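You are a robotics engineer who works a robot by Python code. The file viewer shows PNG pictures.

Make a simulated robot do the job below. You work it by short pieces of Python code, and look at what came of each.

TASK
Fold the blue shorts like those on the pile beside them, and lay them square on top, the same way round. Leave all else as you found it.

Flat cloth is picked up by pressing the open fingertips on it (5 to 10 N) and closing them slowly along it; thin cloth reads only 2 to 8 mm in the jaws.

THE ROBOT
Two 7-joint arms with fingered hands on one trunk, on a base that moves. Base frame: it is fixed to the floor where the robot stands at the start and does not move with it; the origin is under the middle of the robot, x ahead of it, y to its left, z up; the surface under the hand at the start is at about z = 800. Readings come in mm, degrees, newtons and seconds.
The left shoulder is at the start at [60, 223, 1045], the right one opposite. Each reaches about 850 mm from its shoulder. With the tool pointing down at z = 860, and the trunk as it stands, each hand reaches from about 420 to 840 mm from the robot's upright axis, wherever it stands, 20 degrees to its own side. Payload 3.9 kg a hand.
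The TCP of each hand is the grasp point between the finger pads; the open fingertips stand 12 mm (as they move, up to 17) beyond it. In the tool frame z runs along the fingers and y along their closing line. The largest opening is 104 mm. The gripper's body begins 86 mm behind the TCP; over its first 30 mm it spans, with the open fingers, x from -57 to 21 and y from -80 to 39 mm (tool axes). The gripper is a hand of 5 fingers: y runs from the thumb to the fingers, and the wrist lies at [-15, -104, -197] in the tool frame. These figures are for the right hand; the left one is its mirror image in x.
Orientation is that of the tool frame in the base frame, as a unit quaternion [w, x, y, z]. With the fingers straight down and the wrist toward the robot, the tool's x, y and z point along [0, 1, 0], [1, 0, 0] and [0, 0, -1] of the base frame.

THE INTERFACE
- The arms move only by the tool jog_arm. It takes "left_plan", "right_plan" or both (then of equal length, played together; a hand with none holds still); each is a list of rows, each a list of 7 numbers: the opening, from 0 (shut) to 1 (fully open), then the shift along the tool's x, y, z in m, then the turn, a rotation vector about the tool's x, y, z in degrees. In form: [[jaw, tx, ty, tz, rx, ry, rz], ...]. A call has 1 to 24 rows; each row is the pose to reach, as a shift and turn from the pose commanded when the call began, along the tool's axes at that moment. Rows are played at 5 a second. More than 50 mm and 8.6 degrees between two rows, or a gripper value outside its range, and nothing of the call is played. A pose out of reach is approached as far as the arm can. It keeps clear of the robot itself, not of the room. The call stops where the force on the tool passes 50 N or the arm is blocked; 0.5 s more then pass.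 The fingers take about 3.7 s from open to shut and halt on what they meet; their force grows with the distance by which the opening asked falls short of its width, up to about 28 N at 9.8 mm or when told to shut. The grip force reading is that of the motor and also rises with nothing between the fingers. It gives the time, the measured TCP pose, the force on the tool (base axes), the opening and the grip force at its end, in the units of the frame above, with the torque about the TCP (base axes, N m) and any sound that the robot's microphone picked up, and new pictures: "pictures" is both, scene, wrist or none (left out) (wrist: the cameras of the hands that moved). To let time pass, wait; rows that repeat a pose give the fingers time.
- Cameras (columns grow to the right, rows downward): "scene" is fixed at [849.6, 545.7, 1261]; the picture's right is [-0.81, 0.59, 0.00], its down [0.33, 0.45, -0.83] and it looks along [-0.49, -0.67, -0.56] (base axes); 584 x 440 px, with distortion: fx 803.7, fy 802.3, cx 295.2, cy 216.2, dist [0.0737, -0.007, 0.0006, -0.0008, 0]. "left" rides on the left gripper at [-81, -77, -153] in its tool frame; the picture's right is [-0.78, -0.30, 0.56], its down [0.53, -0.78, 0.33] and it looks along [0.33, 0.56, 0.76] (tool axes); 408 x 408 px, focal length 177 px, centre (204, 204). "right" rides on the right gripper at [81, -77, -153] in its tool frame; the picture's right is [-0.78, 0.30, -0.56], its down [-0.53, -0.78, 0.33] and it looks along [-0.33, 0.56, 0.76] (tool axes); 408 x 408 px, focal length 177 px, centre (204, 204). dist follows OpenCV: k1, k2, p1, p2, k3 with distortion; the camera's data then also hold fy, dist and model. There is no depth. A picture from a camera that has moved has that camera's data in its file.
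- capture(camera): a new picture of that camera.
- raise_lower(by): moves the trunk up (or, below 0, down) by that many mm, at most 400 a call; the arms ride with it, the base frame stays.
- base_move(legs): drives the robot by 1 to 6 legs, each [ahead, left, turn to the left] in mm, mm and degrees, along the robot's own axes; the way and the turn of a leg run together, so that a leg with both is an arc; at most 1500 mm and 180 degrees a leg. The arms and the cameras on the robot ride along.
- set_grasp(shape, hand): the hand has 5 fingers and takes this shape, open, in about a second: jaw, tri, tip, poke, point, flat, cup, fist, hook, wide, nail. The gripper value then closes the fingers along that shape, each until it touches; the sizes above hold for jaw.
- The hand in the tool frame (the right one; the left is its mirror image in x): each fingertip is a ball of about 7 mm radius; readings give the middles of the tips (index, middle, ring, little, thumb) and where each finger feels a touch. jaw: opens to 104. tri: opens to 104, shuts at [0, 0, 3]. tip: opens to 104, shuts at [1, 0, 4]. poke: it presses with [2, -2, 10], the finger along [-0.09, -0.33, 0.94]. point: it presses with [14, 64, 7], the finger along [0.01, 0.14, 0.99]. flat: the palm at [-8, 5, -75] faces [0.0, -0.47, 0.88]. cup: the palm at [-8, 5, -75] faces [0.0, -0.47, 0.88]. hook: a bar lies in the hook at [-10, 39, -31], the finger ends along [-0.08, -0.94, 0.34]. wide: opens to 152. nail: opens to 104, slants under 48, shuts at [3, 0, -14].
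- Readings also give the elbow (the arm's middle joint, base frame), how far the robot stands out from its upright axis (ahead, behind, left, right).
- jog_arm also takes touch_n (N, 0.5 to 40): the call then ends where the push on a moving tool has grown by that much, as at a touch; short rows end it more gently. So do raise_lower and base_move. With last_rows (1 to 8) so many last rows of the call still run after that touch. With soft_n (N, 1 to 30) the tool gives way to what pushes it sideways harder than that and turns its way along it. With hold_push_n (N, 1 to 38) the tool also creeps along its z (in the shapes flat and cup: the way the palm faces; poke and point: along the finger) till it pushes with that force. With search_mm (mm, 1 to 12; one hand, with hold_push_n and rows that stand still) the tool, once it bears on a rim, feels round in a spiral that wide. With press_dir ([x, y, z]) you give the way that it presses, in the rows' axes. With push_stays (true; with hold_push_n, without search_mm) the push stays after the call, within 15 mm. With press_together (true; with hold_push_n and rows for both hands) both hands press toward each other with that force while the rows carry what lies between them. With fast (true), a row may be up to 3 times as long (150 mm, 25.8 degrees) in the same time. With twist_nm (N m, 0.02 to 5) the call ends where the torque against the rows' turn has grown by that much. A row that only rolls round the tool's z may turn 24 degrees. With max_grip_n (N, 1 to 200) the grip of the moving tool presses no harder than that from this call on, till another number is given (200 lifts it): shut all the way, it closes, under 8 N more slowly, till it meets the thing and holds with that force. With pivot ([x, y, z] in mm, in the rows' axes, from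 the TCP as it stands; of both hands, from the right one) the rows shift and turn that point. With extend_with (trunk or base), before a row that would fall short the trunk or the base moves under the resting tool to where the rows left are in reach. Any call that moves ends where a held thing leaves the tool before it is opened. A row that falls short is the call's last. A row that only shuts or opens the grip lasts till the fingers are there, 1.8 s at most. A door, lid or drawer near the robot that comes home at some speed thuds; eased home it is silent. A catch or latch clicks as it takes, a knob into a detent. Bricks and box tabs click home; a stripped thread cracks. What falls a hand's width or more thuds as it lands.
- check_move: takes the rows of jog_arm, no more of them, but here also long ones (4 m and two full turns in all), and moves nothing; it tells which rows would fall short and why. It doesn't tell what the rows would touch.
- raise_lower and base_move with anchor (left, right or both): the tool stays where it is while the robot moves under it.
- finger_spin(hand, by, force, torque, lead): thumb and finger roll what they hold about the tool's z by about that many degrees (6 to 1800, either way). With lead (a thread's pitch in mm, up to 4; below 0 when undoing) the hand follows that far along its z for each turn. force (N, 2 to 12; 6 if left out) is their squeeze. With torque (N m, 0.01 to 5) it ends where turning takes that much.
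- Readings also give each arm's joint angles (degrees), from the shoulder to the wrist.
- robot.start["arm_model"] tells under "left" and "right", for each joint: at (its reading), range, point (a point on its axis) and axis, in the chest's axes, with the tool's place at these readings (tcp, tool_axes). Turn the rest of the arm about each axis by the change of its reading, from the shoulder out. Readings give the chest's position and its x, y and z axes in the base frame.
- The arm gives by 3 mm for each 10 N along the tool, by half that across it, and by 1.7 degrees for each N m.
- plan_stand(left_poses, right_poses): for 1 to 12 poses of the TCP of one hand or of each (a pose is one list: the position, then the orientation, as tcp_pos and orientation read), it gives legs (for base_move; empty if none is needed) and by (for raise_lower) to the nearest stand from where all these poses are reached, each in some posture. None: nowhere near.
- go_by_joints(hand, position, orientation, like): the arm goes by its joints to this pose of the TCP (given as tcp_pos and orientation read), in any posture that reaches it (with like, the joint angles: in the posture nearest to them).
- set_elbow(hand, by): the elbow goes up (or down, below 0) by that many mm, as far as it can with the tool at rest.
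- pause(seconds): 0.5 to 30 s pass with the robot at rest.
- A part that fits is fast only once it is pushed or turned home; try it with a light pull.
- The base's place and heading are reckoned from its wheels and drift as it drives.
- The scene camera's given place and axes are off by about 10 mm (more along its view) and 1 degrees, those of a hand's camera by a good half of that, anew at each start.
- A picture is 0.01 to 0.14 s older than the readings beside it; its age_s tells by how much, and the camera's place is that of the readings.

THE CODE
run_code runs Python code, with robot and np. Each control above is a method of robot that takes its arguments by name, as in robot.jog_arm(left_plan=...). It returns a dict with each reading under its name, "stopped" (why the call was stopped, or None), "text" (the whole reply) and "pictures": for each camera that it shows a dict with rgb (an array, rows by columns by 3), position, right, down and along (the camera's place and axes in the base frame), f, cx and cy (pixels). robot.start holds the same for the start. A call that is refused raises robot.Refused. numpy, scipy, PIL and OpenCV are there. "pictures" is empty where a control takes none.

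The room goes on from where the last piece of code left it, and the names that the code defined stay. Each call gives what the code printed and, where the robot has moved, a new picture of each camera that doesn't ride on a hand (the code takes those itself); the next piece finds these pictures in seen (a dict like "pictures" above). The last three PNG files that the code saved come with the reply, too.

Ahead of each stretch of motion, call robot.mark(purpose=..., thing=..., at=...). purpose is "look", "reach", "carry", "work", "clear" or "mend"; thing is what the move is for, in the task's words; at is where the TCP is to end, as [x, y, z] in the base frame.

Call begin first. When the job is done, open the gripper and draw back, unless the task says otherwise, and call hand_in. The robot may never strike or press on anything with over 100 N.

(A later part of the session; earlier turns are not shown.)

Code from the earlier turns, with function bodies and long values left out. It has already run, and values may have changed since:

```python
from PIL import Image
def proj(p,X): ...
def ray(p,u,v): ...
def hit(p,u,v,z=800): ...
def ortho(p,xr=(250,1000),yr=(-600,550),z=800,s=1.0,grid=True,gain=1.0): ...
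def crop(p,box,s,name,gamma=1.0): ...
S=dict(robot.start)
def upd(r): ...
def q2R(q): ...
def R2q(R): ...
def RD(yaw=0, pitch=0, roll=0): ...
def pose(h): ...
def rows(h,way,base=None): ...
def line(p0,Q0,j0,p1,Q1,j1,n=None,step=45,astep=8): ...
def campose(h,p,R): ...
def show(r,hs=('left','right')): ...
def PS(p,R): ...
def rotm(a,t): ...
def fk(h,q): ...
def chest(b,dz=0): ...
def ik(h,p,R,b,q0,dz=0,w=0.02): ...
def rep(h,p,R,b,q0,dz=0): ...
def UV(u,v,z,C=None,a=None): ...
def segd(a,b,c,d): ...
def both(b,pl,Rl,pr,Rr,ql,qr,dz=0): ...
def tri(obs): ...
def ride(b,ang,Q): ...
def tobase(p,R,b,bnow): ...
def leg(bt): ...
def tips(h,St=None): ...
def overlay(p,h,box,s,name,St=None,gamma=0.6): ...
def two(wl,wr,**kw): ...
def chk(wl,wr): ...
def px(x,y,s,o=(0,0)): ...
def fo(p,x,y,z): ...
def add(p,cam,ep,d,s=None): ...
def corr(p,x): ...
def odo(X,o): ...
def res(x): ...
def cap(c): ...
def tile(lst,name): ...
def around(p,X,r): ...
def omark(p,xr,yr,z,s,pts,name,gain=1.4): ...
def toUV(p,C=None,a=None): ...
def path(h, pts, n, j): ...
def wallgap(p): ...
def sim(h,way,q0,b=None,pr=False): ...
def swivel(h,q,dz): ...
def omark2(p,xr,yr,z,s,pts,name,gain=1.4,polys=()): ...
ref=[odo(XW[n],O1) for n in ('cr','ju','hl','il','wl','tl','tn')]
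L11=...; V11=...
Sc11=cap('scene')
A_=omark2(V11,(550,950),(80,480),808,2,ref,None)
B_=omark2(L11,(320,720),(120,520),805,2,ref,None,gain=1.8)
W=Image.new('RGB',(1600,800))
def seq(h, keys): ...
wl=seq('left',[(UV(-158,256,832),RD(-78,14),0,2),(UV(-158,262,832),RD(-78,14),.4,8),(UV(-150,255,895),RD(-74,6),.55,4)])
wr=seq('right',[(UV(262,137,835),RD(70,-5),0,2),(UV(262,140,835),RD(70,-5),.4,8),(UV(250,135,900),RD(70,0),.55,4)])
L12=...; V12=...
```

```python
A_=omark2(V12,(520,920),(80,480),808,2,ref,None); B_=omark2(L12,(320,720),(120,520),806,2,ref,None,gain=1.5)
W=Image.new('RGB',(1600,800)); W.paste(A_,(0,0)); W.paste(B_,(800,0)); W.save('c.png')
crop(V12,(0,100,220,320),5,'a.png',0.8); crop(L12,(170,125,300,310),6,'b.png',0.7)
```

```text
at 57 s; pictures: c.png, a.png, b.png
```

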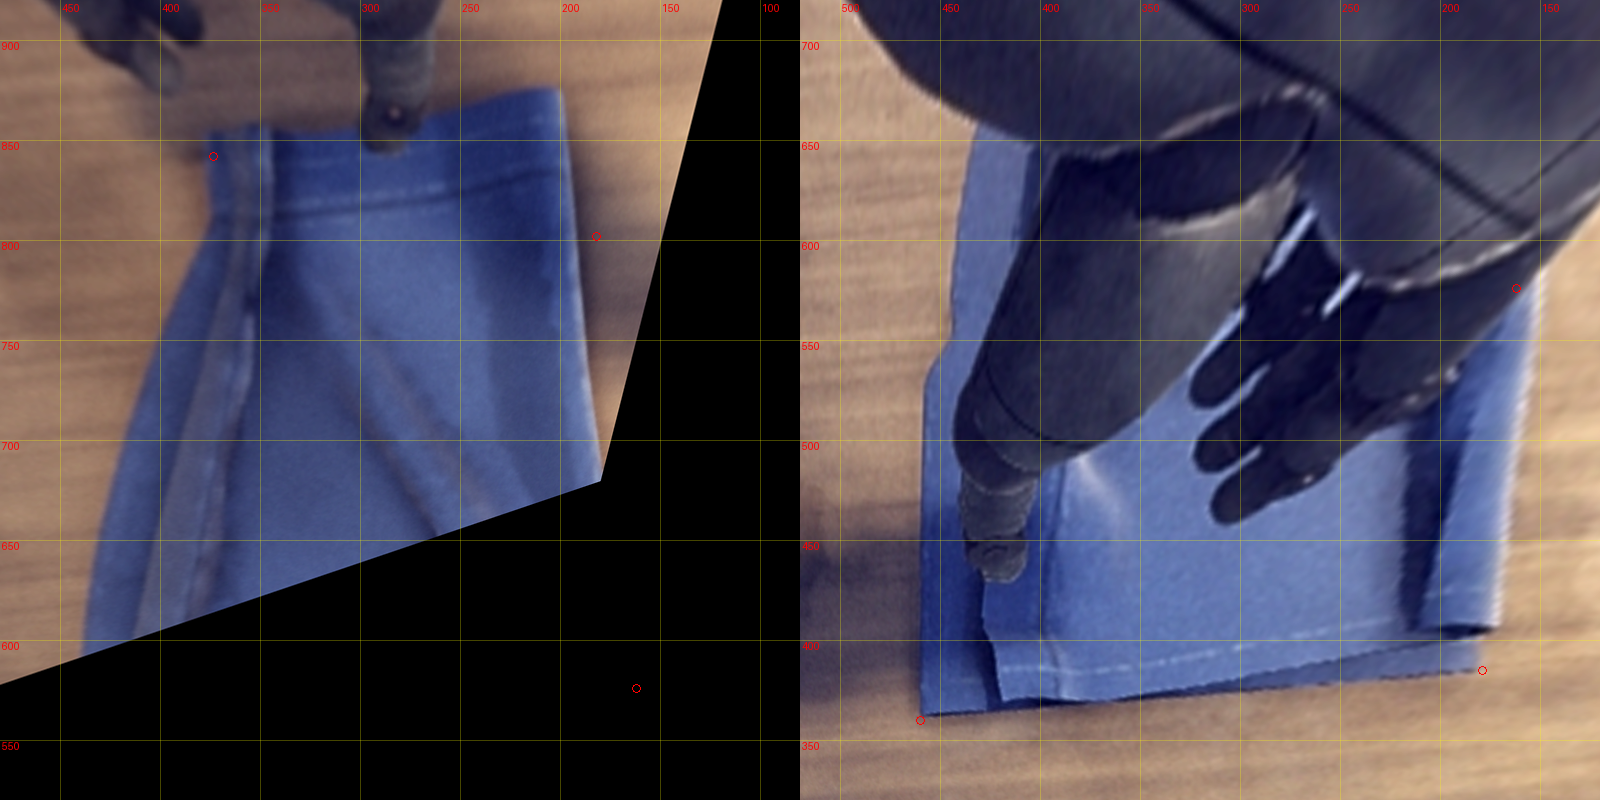

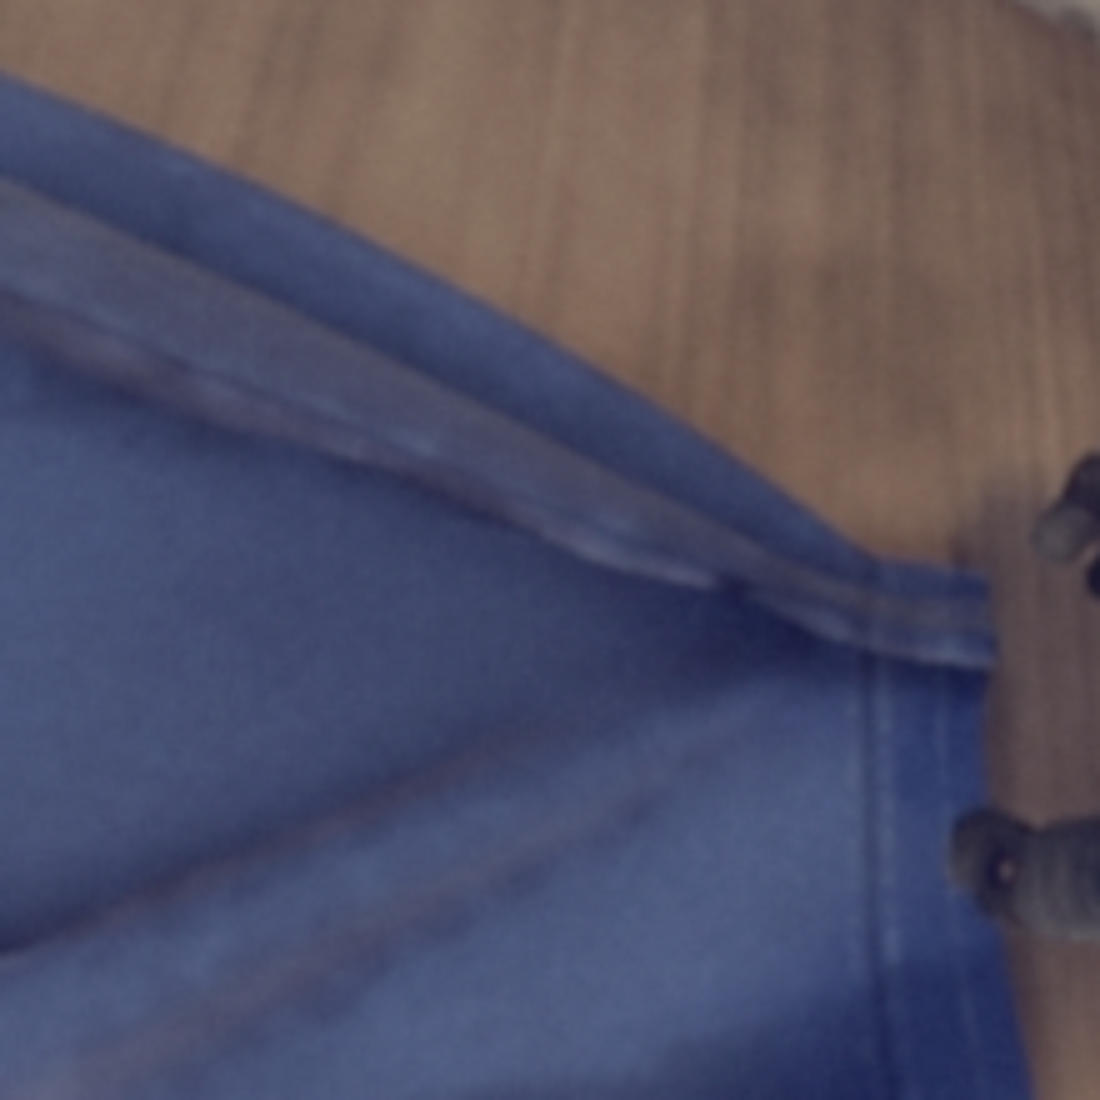

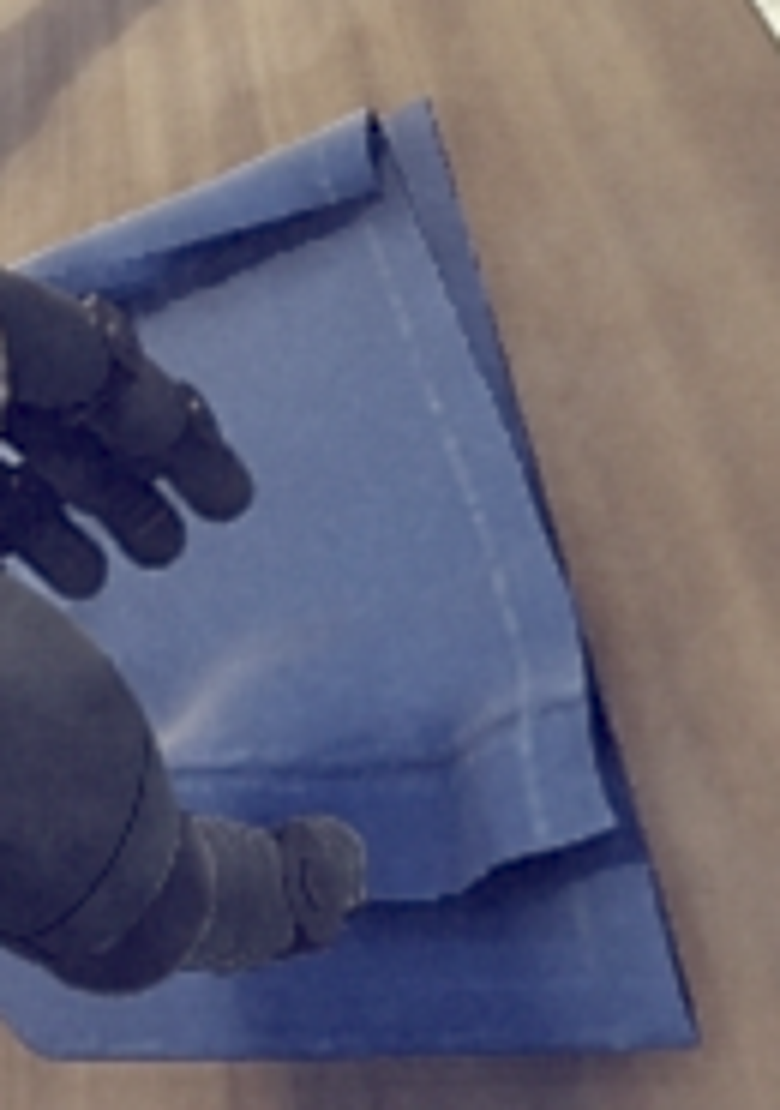

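```python
robot.mark(purpose='mend',thing='draw the side seam of the upper half out to the edge',at=[400,401,818])
r=upd(robot.set_elbow(hand='left',by=-40)); show(r,['left'])
wl=seq('left',[([400,401,850],RD(-80,3),.55,3),([400,401,819],RD(-82,2),.55,4)])
wr=seq('right',[([720,356,862],RD(75,0),.55,3),([716,357,820],RD(76,-2),.55,4)])
o=sim('left',wl,S['left_joint angles']); print([ (round(wallgap(e)),round(wallgap(w))) for q,e,w in o],o[-1])
if min(wallgap(e) for q,e,w in o)>90 and chk(wl,wr):
    r=upd(robot.jog_arm(**two(wl,wr),touch_n=4)); show(r); print(r.get('left_touch'),r.get('right_touch'))
    V13=cap('right'); L13=cap('left')
    crop(L13,(140,120,300,330),5,'a.png',0.6); crop(V13,(60,130,290,330),5,'b.png',0.7)
```

```text
stopped None t 57.5
left [404.0, 402.3, 895.2] [0.054, 0.989, 0.14, 0.009] F [0.7, -0.1, -0.4] w 55.2 g 0.0 J [30.1, 32.4, -9.0, 116.6, 89.4, -108.2, -48.7] elb [145.0, 522.0, 892.0]
base [164.3, 94.5, 25.6] chest [156.6, 88.7, 1136.0] [-251.0, 141.0]
[(112, 133), (113, 137), (115, 141), (117, 141), (118, 142), (119, 143), (120, 144)] (array([  24.9,   32.1,  -15.6,  112.6,   81.5, -106.3,  -62.8]), array([128.7, 513.6, 876. ]), array([ 399.3,  513.2, 1012.5]))
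['every row is in reach']
stopped None t 64.1
left [400.1, 401.4, 819.2] [0.018, 0.997, 0.071, 0.0] F [0.2, 0.0, -0.3] w 55.2 g 0.0 J [28.6, 39.7, -23.6, 111.8, 87.0, -97.9, -62.3] elb [117.0, 542.0, 906.0]
right [716.2, 357.9, 820.8] [-0.003, 0.125, 0.992, -0.015] F [-0.1, 0.1, 0.2] w 55.8 g 0.1 J [67.1, 11.7, -59.3, 62.8, 60.7, -62.7, -9.6] elb [574.0, -14.0, 994.0]
base [164.3, 94.5, 25.6] chest [156.2, 89.2, 1135.1] [-251.0, 141.0]
None None
at 64 s; pictures: scene, a.png, b.png
```

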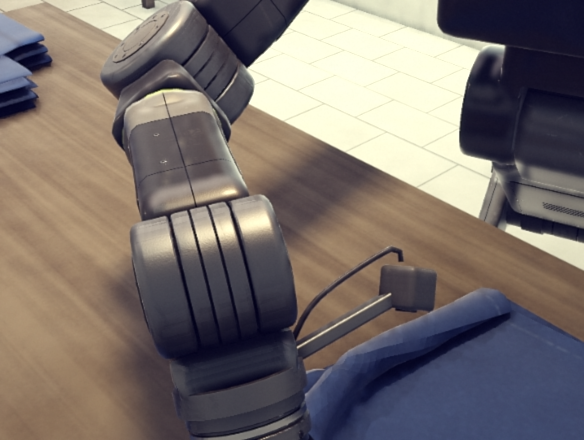

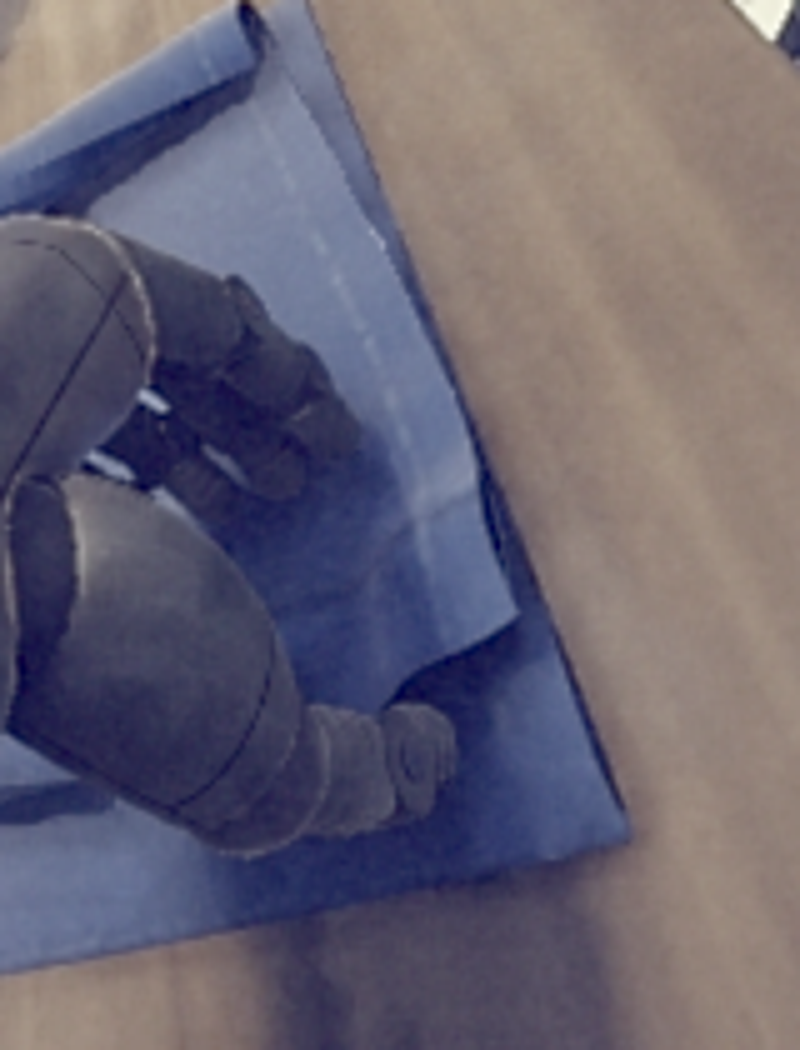

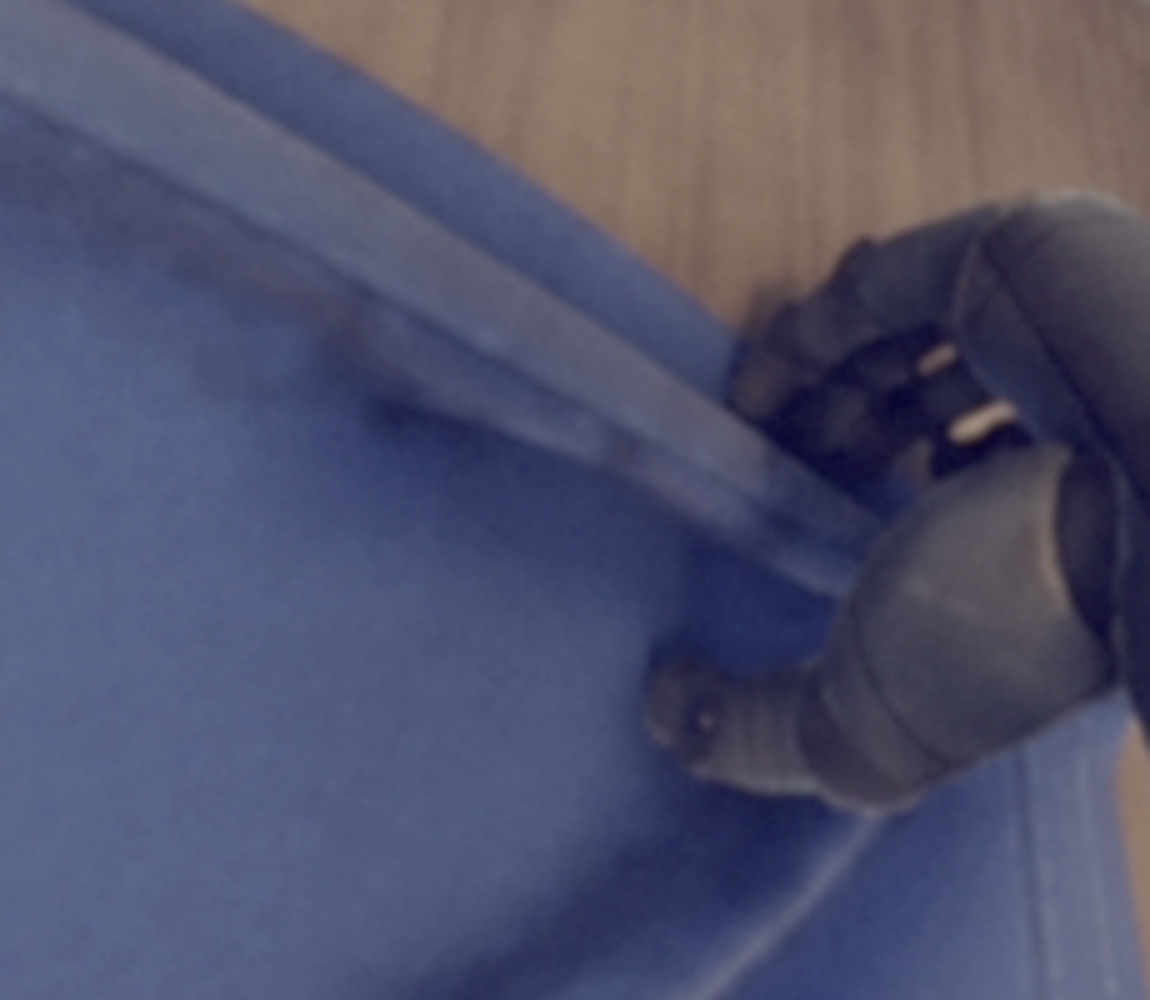

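```python
o13=(140,120); o12=(170,125)
for n,a,b in [('crease corner',(616,827),(518,615)),('seam at hem',(584,700),(478,492)),('lower corner',(698,1045),(632,838)),('tube top',(368,110),(243,4)),('kink',(465,892),(412,678))]:
    print(n,tri([(L12,px(*a,6,o12)),(L13,px(*b,5,o13))]))
print('hip',tri([(V12,px(720,585,5,(0,100))),(V13,px(750,540,5,(60,130)))]))
print(tips('left'),tips('right'))
A_=omark2(V13,(620,820),(270,470),822,4,tips('right'),None); B_=omark2(L13,(320,520),(300,500),815,4,tips('left'),None,gain=1.8)
W=Image.new('RGB',(1600,800)); W.paste(A_,(0,0)); W.paste(B_,(800,0)); W.save('c.png')
```

```text
crease corner [365.3 422.4 820.7]
seam at hem [367.2 395.6 818.5]
lower corner [365.2 458.9 794.6]
tube top [404.5 178.7 810.2]
kink [394.1 428.5 819.3]
hip [788.9 389.6 713. ]
[[399.4 365.  816. ]
 [415.7 367.3 816.2]
 [432.7 369.9 820.8]
 [447.7 370.1 832.5]
 [395.2 436.5 815.4]] [[719.7 394.  815.4]
 [735.7 389.1 816. ]
 [751.6 385.6 820.4]
 [767.1 384.  831.6]
 [707.3 322.8 819. ]]
at 64 s; pictures: c.png
```

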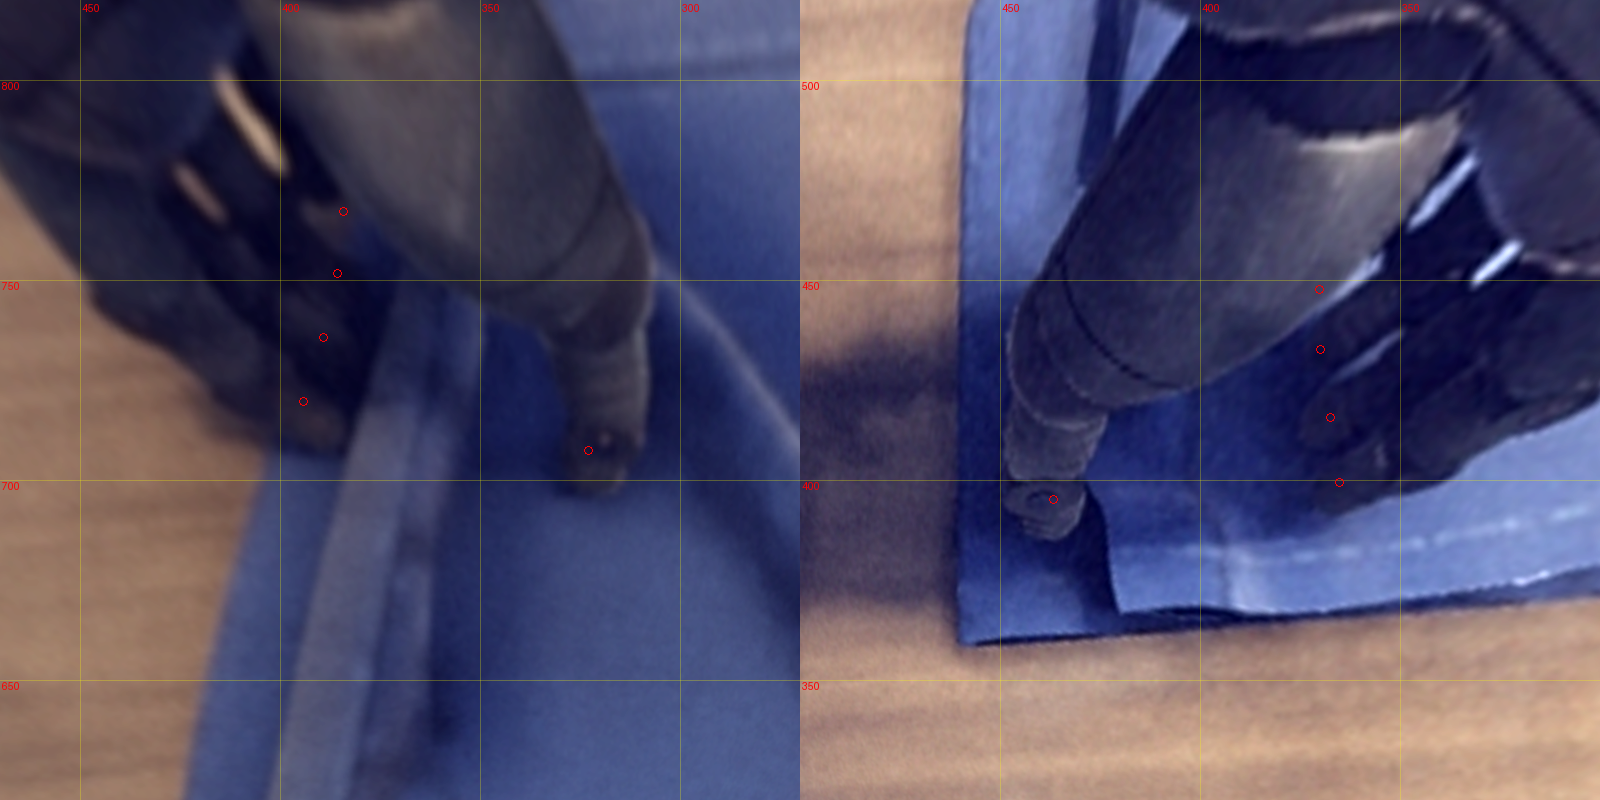

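```python
robot.mark(purpose='mend',thing='draw the side seam of the upper half out to the edge',at=[397,425,816])
wl=seq('left',[([400,401.5,816],RD(-82,2),.53,1),([397,425,816],RD(-82,1),0,10),([397,425,816],RD(-82,1),0,1)])
wr=seq('right',[([716,358,816.5],RD(76,0.5),.53,1),([721,380,816.5],RD(76,0),0,10),([721,380,816.5],RD(76,0),0,1)])
r=upd(robot.jog_arm(**two(wl,wr))); show(r); print(r.get('left_touch'),r.get('right_touch'),r['left_fingertips'],r['right_fingertips']); S['_jleft']=S['_jright']=0
V14=cap('right'); L14=cap('left')
crop(L14,(140,110,300,320),5,'a.png',0.6); crop(V14,(0,100,290,400),4,'b.png',0.7)
```

```text
stopped None t 67.2
left [396.8, 425.4, 816.3] [0.006, 0.998, 0.07, 0.001] F [1.1, -0.8, 1.0] w 7.5 g 28.0 J [28.6, 41.8, -22.7, 109.9, 87.4, -98.5, -65.5] elb [110.0, 549.0, 914.0]
right [720.5, 379.9, 816.3] [0.001, 0.12, 0.993, 0.0] F [-0.4, -0.7, 0.8] w 5.2 g 28.1 J [67.6, 8.2, -58.8, 57.1, 60.9, -59.4, -12.7] elb [568.0, 6.0, 996.0]
base [164.3, 94.5, 25.6] chest [156.0, 89.0, 1135.1] [-251.0, 141.0]
None None [[-7.5, 12.7, 3.1], [11.1, 9.8, 2.7], [28.1, 8.1, 0.8], [42.6, 10.0, -11.9], [-2.0, -0.7, -0.6]] [[5.6, 10.5, 3.8], [-11.4, 8.7, 2.9], [-28.2, 4.6, 0.9], [-42.7, 6.9, -12.1], [0.9, 0.6, -1.5]]
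at 67 s; pictures: scene, a.png, b.png
```

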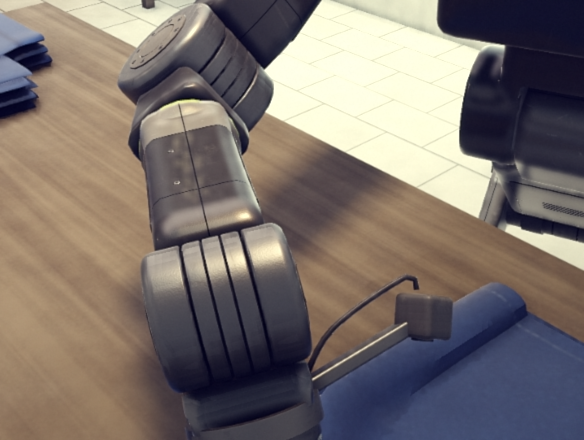

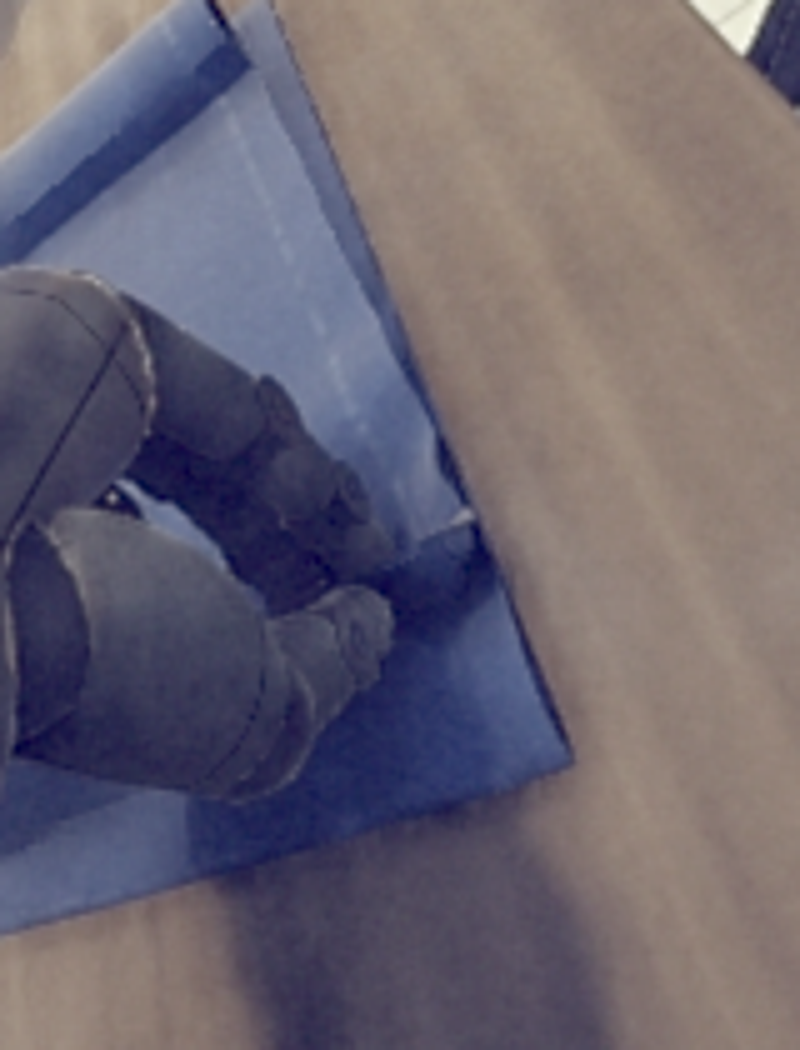

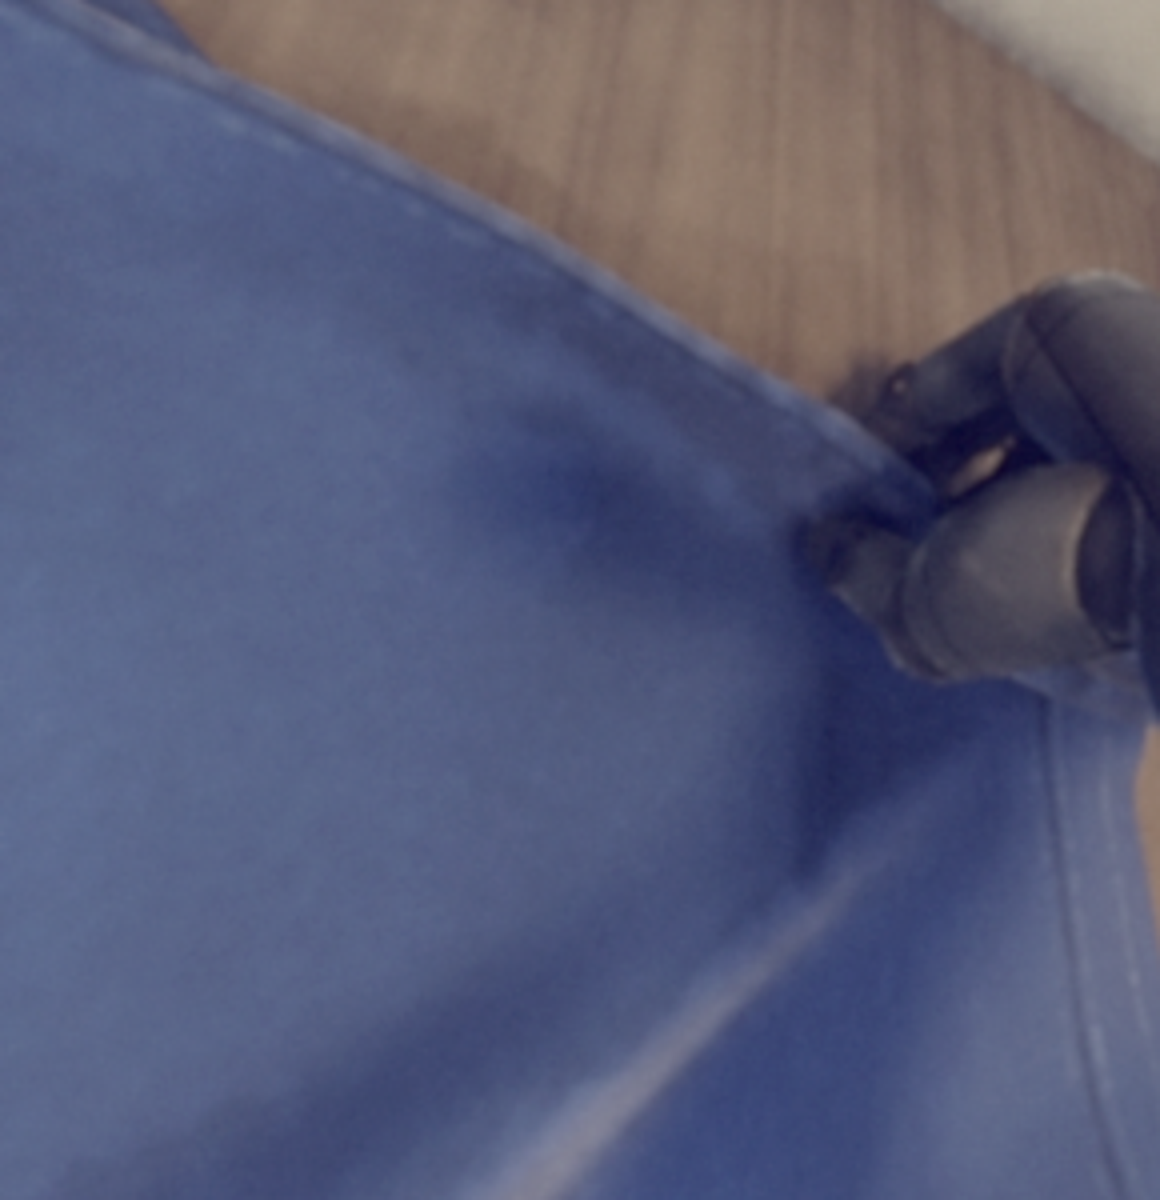

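```python
Sc14=cap('scene')
crop(Sc14,(380,260,584,440),5,'a.png',0.55); crop(L14,(140,90,230,170),12,'b.png',0.7)
A_=omark2(V14,(520,920),(100,500),808,2,ref,None); B_=omark2(L14,(320,720),(120,520),806,2,ref,None,gain=1.5)
W=Image.new('RGB',(1600,800)); W.paste(A_,(0,0)); W.paste(B_,(800,0)); W.save('c.png')
```

```text
at 67 s; pictures: a.png, b.png, c.png
```

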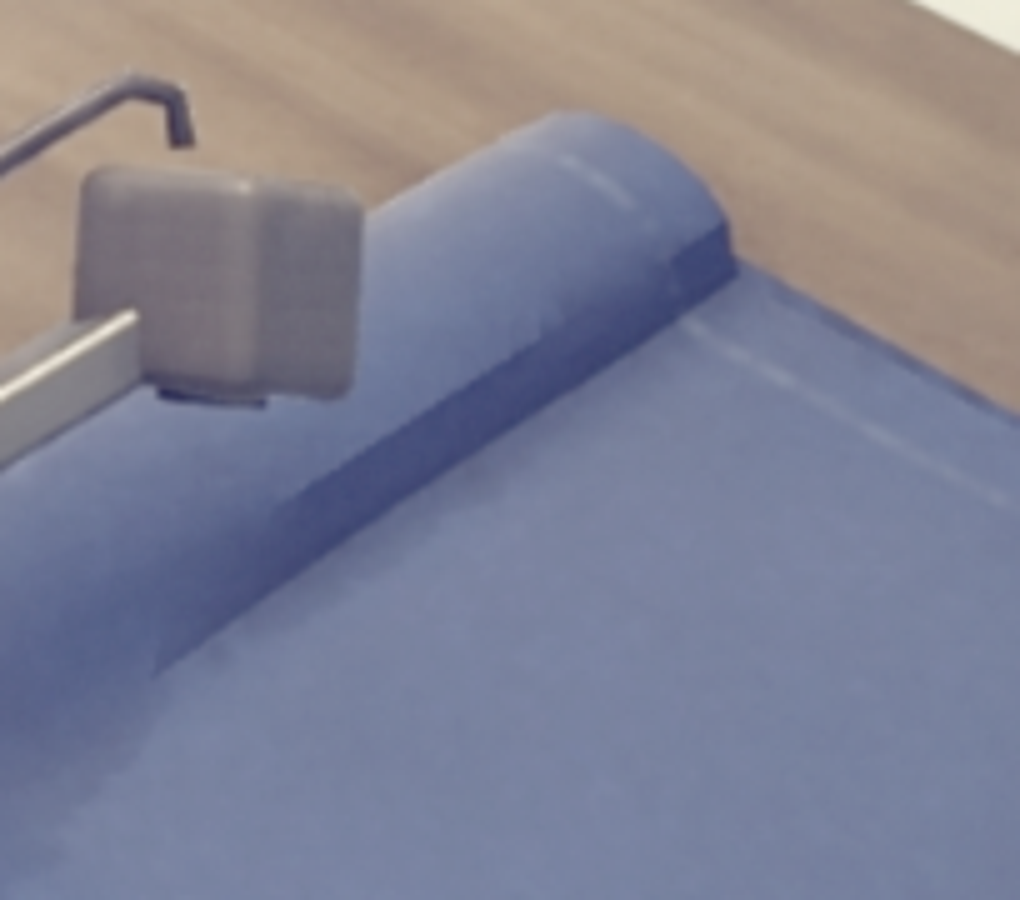

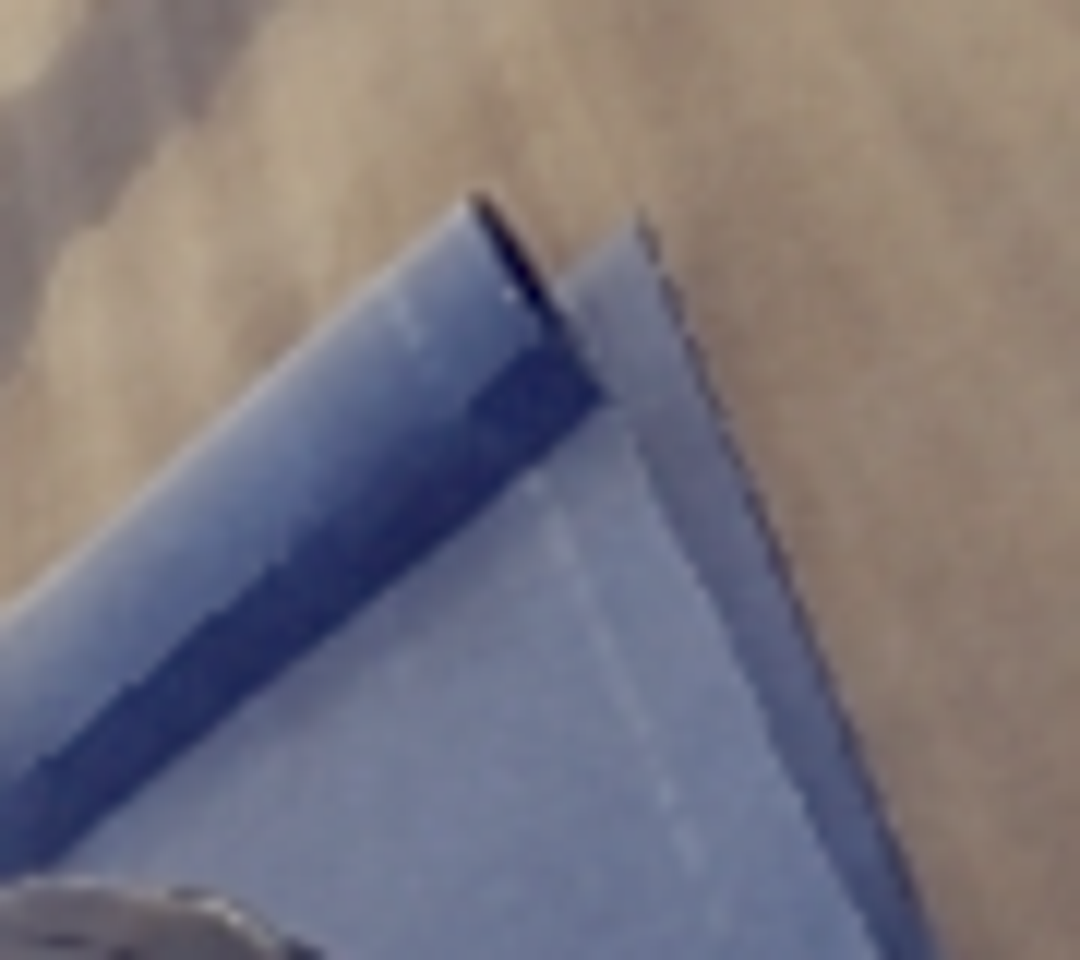

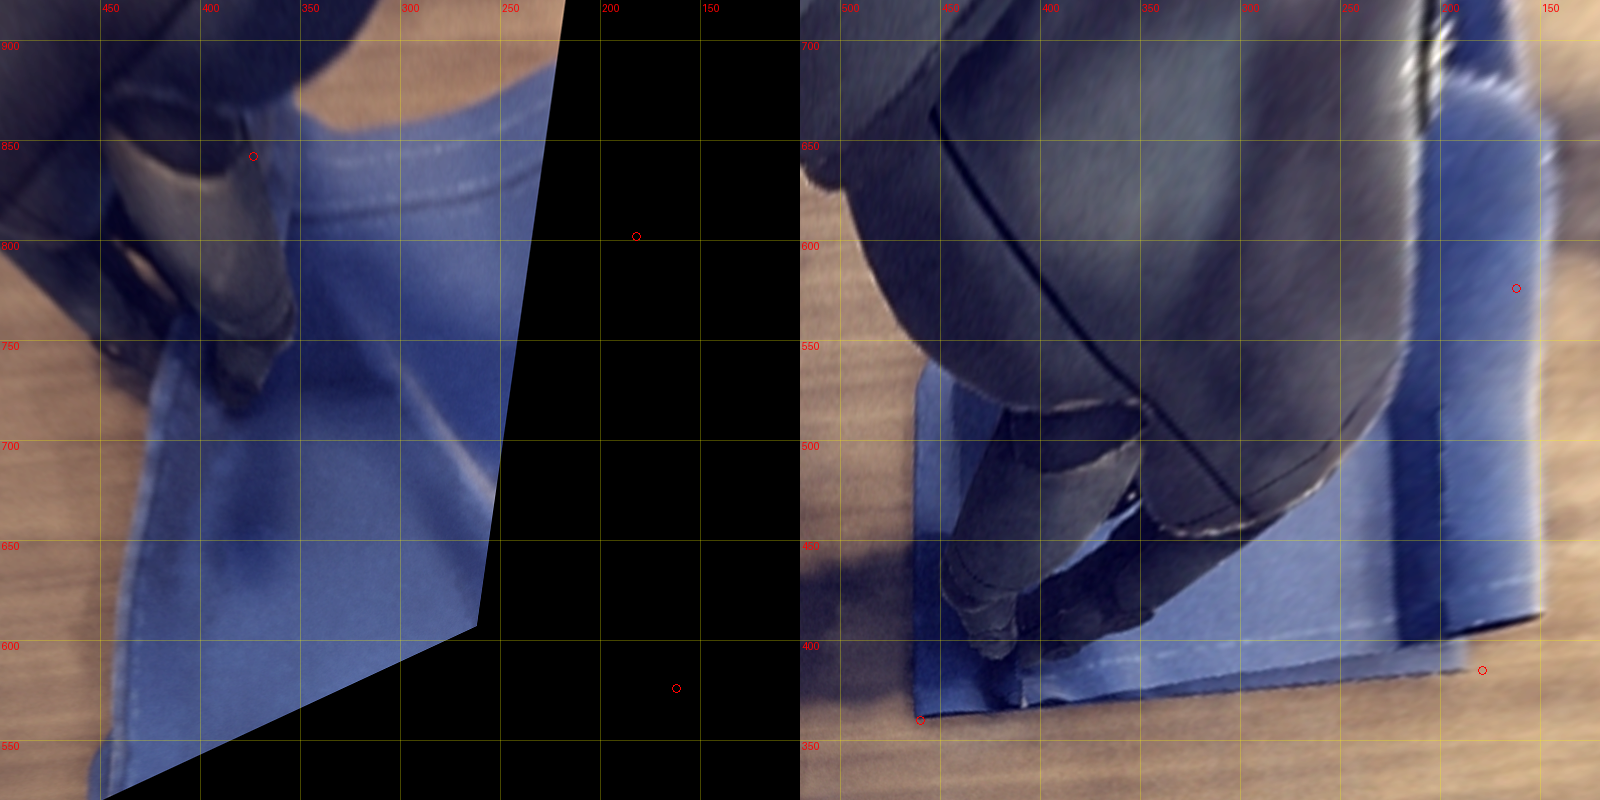

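```python
robot.mark(purpose='mend',thing='draw the side seam of the upper half out to the edge',at=[395,440,824])
wl=seq('left',[([396,432,824],RD(-82,3),0,1),([394.5,442,824],RD(-82,5),0,2)])
wr=seq('right',[([721,384,825],RD(76,-3),0,1),([722,389,825],RD(76,-6),0,2)])
r=upd(robot.jog_arm(**two(wl,wr))); show(r)
V15=cap('right'); L15=cap('left')
A_=omark2(V15,(520,920),(100,500),808,2,ref,None); B_=omark2(L15,(320,720),(120,520),806,2,ref,None,gain=1.5)
W=Image.new('RGB',(1600,800)); W.paste(A_,(0,0)); W.paste(B_,(800,0)); W.save('c.png')
crop(L15,(130,90,290,300),5,'a.png',0.6)
```

```text
stopped None t 68.6
left [394.6, 442.2, 823.6] [0.044, 0.997, 0.069, 0.004] F [1.6, -1.0, 0.0] w 5.5 g 27.8 J [28.1, 43.1, -19.5, 106.1, 92.7, -99.3, -69.5] elb [104.0, 553.0, 918.0]
right [722.0, 388.5, 824.4] [-0.008, 0.121, 0.991, -0.054] F [-0.8, 0.5, -0.5] w 4.5 g 28.0 J [72.5, 2.3, -59.8, 46.8, 62.0, -64.6, -14.6] elb [564.0, 41.0, 1021.0]
base [164.3, 94.5, 25.6] chest [156.2, 89.6, 1135.1] [-251.0, 141.0]
at 69 s; pictures: scene, c.png, a.png
```

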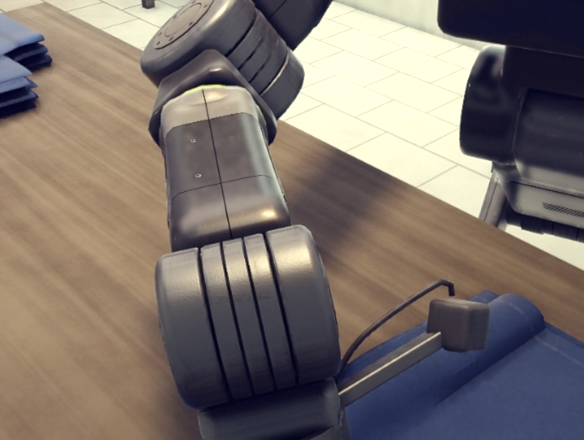

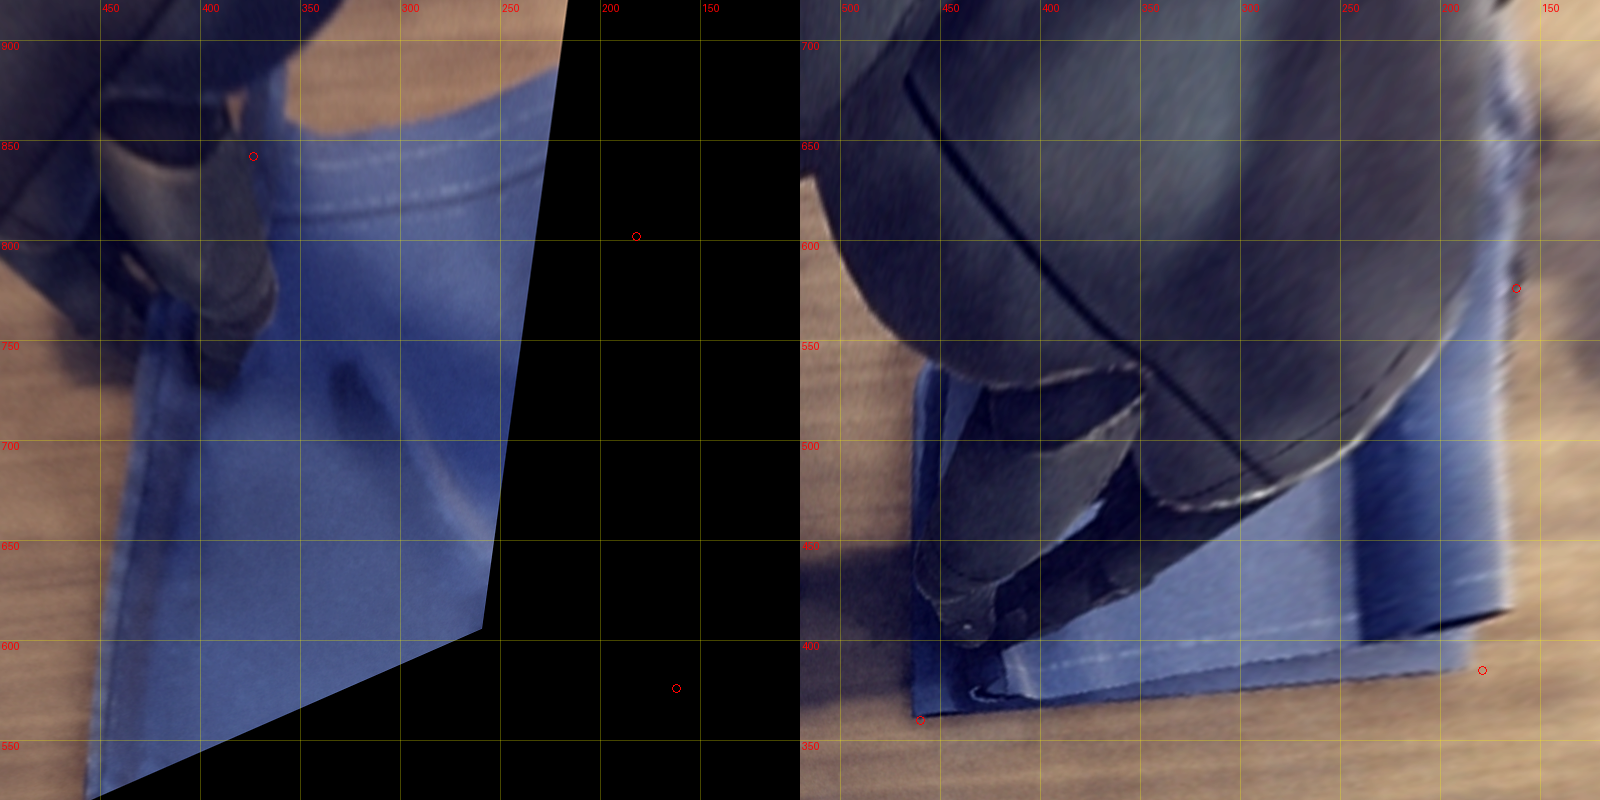

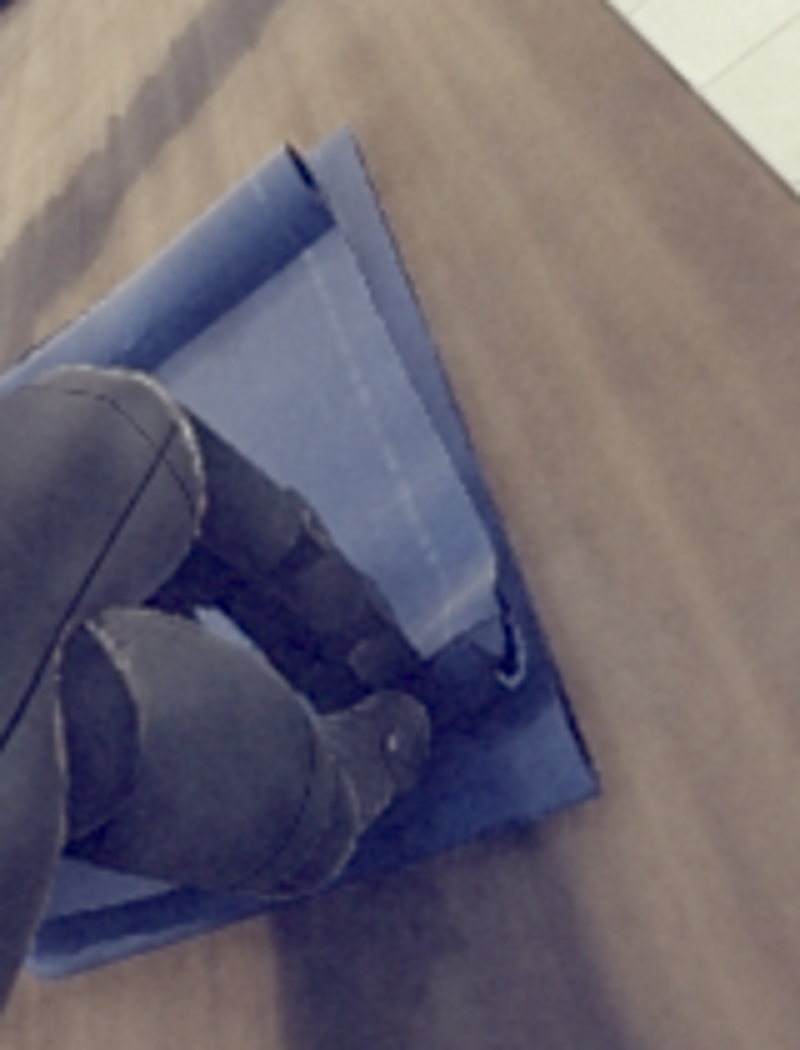

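```python
robot.mark(purpose='clear',thing='let go of the side seam',at=[430,400,920])
wl=seq('left',[([394.5,442,826],RD(-82,5),.3,1),([396,440,850],RD(-80,5),.45,2),([425,405,925],RD(-62,3),.6,4)])
wr=seq('right',[([722,389,827],RD(76,-6),.3,1),([722,388,851],RD(74,-4),.45,2),([745,340,925],RD(58,0),.6,4)])
o=sim('left',wl,S['left_joint angles']); print([ (round(wallgap(e)),round(wallgap(w))) for q,e,w in o],o[-1])
```

```text
[(74, 93), (72, 94), (70, 95), (69, 106), (68, 117), (68, 130), (68, 143)] (array([ 38.7,  41.1, -18.4, 119.5,  89.7, -96.9, -33.7]), array([147.8, 568.1, 935.3]), array([ 384.3,  513.2, 1116.5]))
at 69 s; pictures: none, as the robot has not moved
```

```python
for tgt,R in [([520,370,930],RD(-60,3)),([560,330,930],RD(-50,0)),([600,380,940],RD(-45,0))]:
    wl=seq('left',[([394.5,442,826],RD(-82,5),.3,1),([410,432,855],RD(-81,3),.45,2),(tgt,R,.6,6)])
    o=sim('left',wl,S['left_joint angles']); print([ (round(wallgap(e)),round(wallgap(w))) for q,e,w in o],o[-1])
```

```text
[(74, 93), (74, 102), (74, 111), (78, 122), (83, 134), (89, 147), (95, 160), (102, 173), (109, 187)] (array([ 50.5,  26.9, -28.4, 105.4,  79.1, -96.7, -31.8]), array([240.2, 534.2, 939.6]), array([ 475.6,  476.7, 1121.5]))
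[(74, 93), (74, 102), (74, 111), (81, 131), (90, 153), (100, 175), (112, 198), (125, 222), (139, 247)] (array([ 54.4,  19.5, -34.4, 103.4,  67.3, -95. , -19. ]), array([279.6, 507.6, 943.9]), array([ 504.3,  419.6, 1127.2]))
[(74, 93), (74, 102), (74, 111), (80, 123), (88, 137), (97, 153), (108, 169), (119, 186), (133, 205)] (array([ 59.2,  19.8, -32.8,  92.1,  66.9, -93.6, -23.4]), array([291.9, 515.3, 965.9]), array([ 536.7,  464.4, 1137.2]))
at 69 s; pictures: none, as the robot has not moved
```

```python
robot.mark(purpose='clear',thing='let go of the side seam',at=[560,380,950])
wl=seq('left',[([394.5,442,826],RD(-82,5),.3,1),([405,436,856],RD(-81,3),.45,2),([560,380,950],RD(-45,0),.6,6)])
wr=seq('right',[([722,389,827],RD(76,-6),.3,1),([724,386,856],RD(74,-4),.45,2),([780,230,950],RD(50,0),.6,6)])
o=sim('left',wl,S['left_joint angles']); print([ (round(wallgap(e)),round(wallgap(w))) for q,e,w in o],o[-1])
if chk(wl,wr):
    r=upd(robot.jog_arm(**two(wl,wr))); show(r); S['_jleft']=S['_jright']=.6
    V16=cap('right'); L16=cap('left')
    crop(L16,(0,0,408,408),2,'a.png',0.7); crop(V16,(0,0,408,408),2,'b.png',0.8)
    A_=omark2(V16,(330,920),(100,500),808,1.8,ref,None); B_=omark2(L16,(330,920),(100,500),806,1.8,ref,None,gain=1.4)
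    W=Image.new('RGB',(A_.width*2,A_.height)); W.paste(A_,(0,0)); W.paste(B_,(A_.width,0)); W.save('c.png')
```

```text
[(74, 93), (72, 99), (71, 106), (76, 119), (82, 133), (88, 149), (96, 165), (105, 183), (116, 201)] (array([ 56.5,  24.1, -30.9, 101.7,  69.8, -96. , -18.8]), array([268.3, 530.4, 959.3]), array([ 496.7,  464.4, 1147.2]))
['every row is in reach']
stopped None t 72.5
left [560.0, 378.9, 949.4] [-0.001, 0.924, 0.382, -0.001] F [0.2, -0.1, 0.1] w 61.8 g 0.2 J [57.2, 25.2, -32.4, 101.3, 70.9, -94.8, -18.8] elb [264.0, 532.0, 966.0]
right [780.2, 229.3, 950.3] [-0.002, 0.343, 0.939, 0.003] F [0.1, 0.0, 0.1] w 60.5 g 0.1 J [72.7, 31.0, -52.3, 84.5, 56.2, -77.1, 17.6] elb [601.0, -118.0, 1038.0]
base [164.3, 94.5, 25.6] chest [157.2, 88.4, 1135.2] [-251.0, 141.0]
at 73 s; pictures: scene, a.png, b.png, c.png
```

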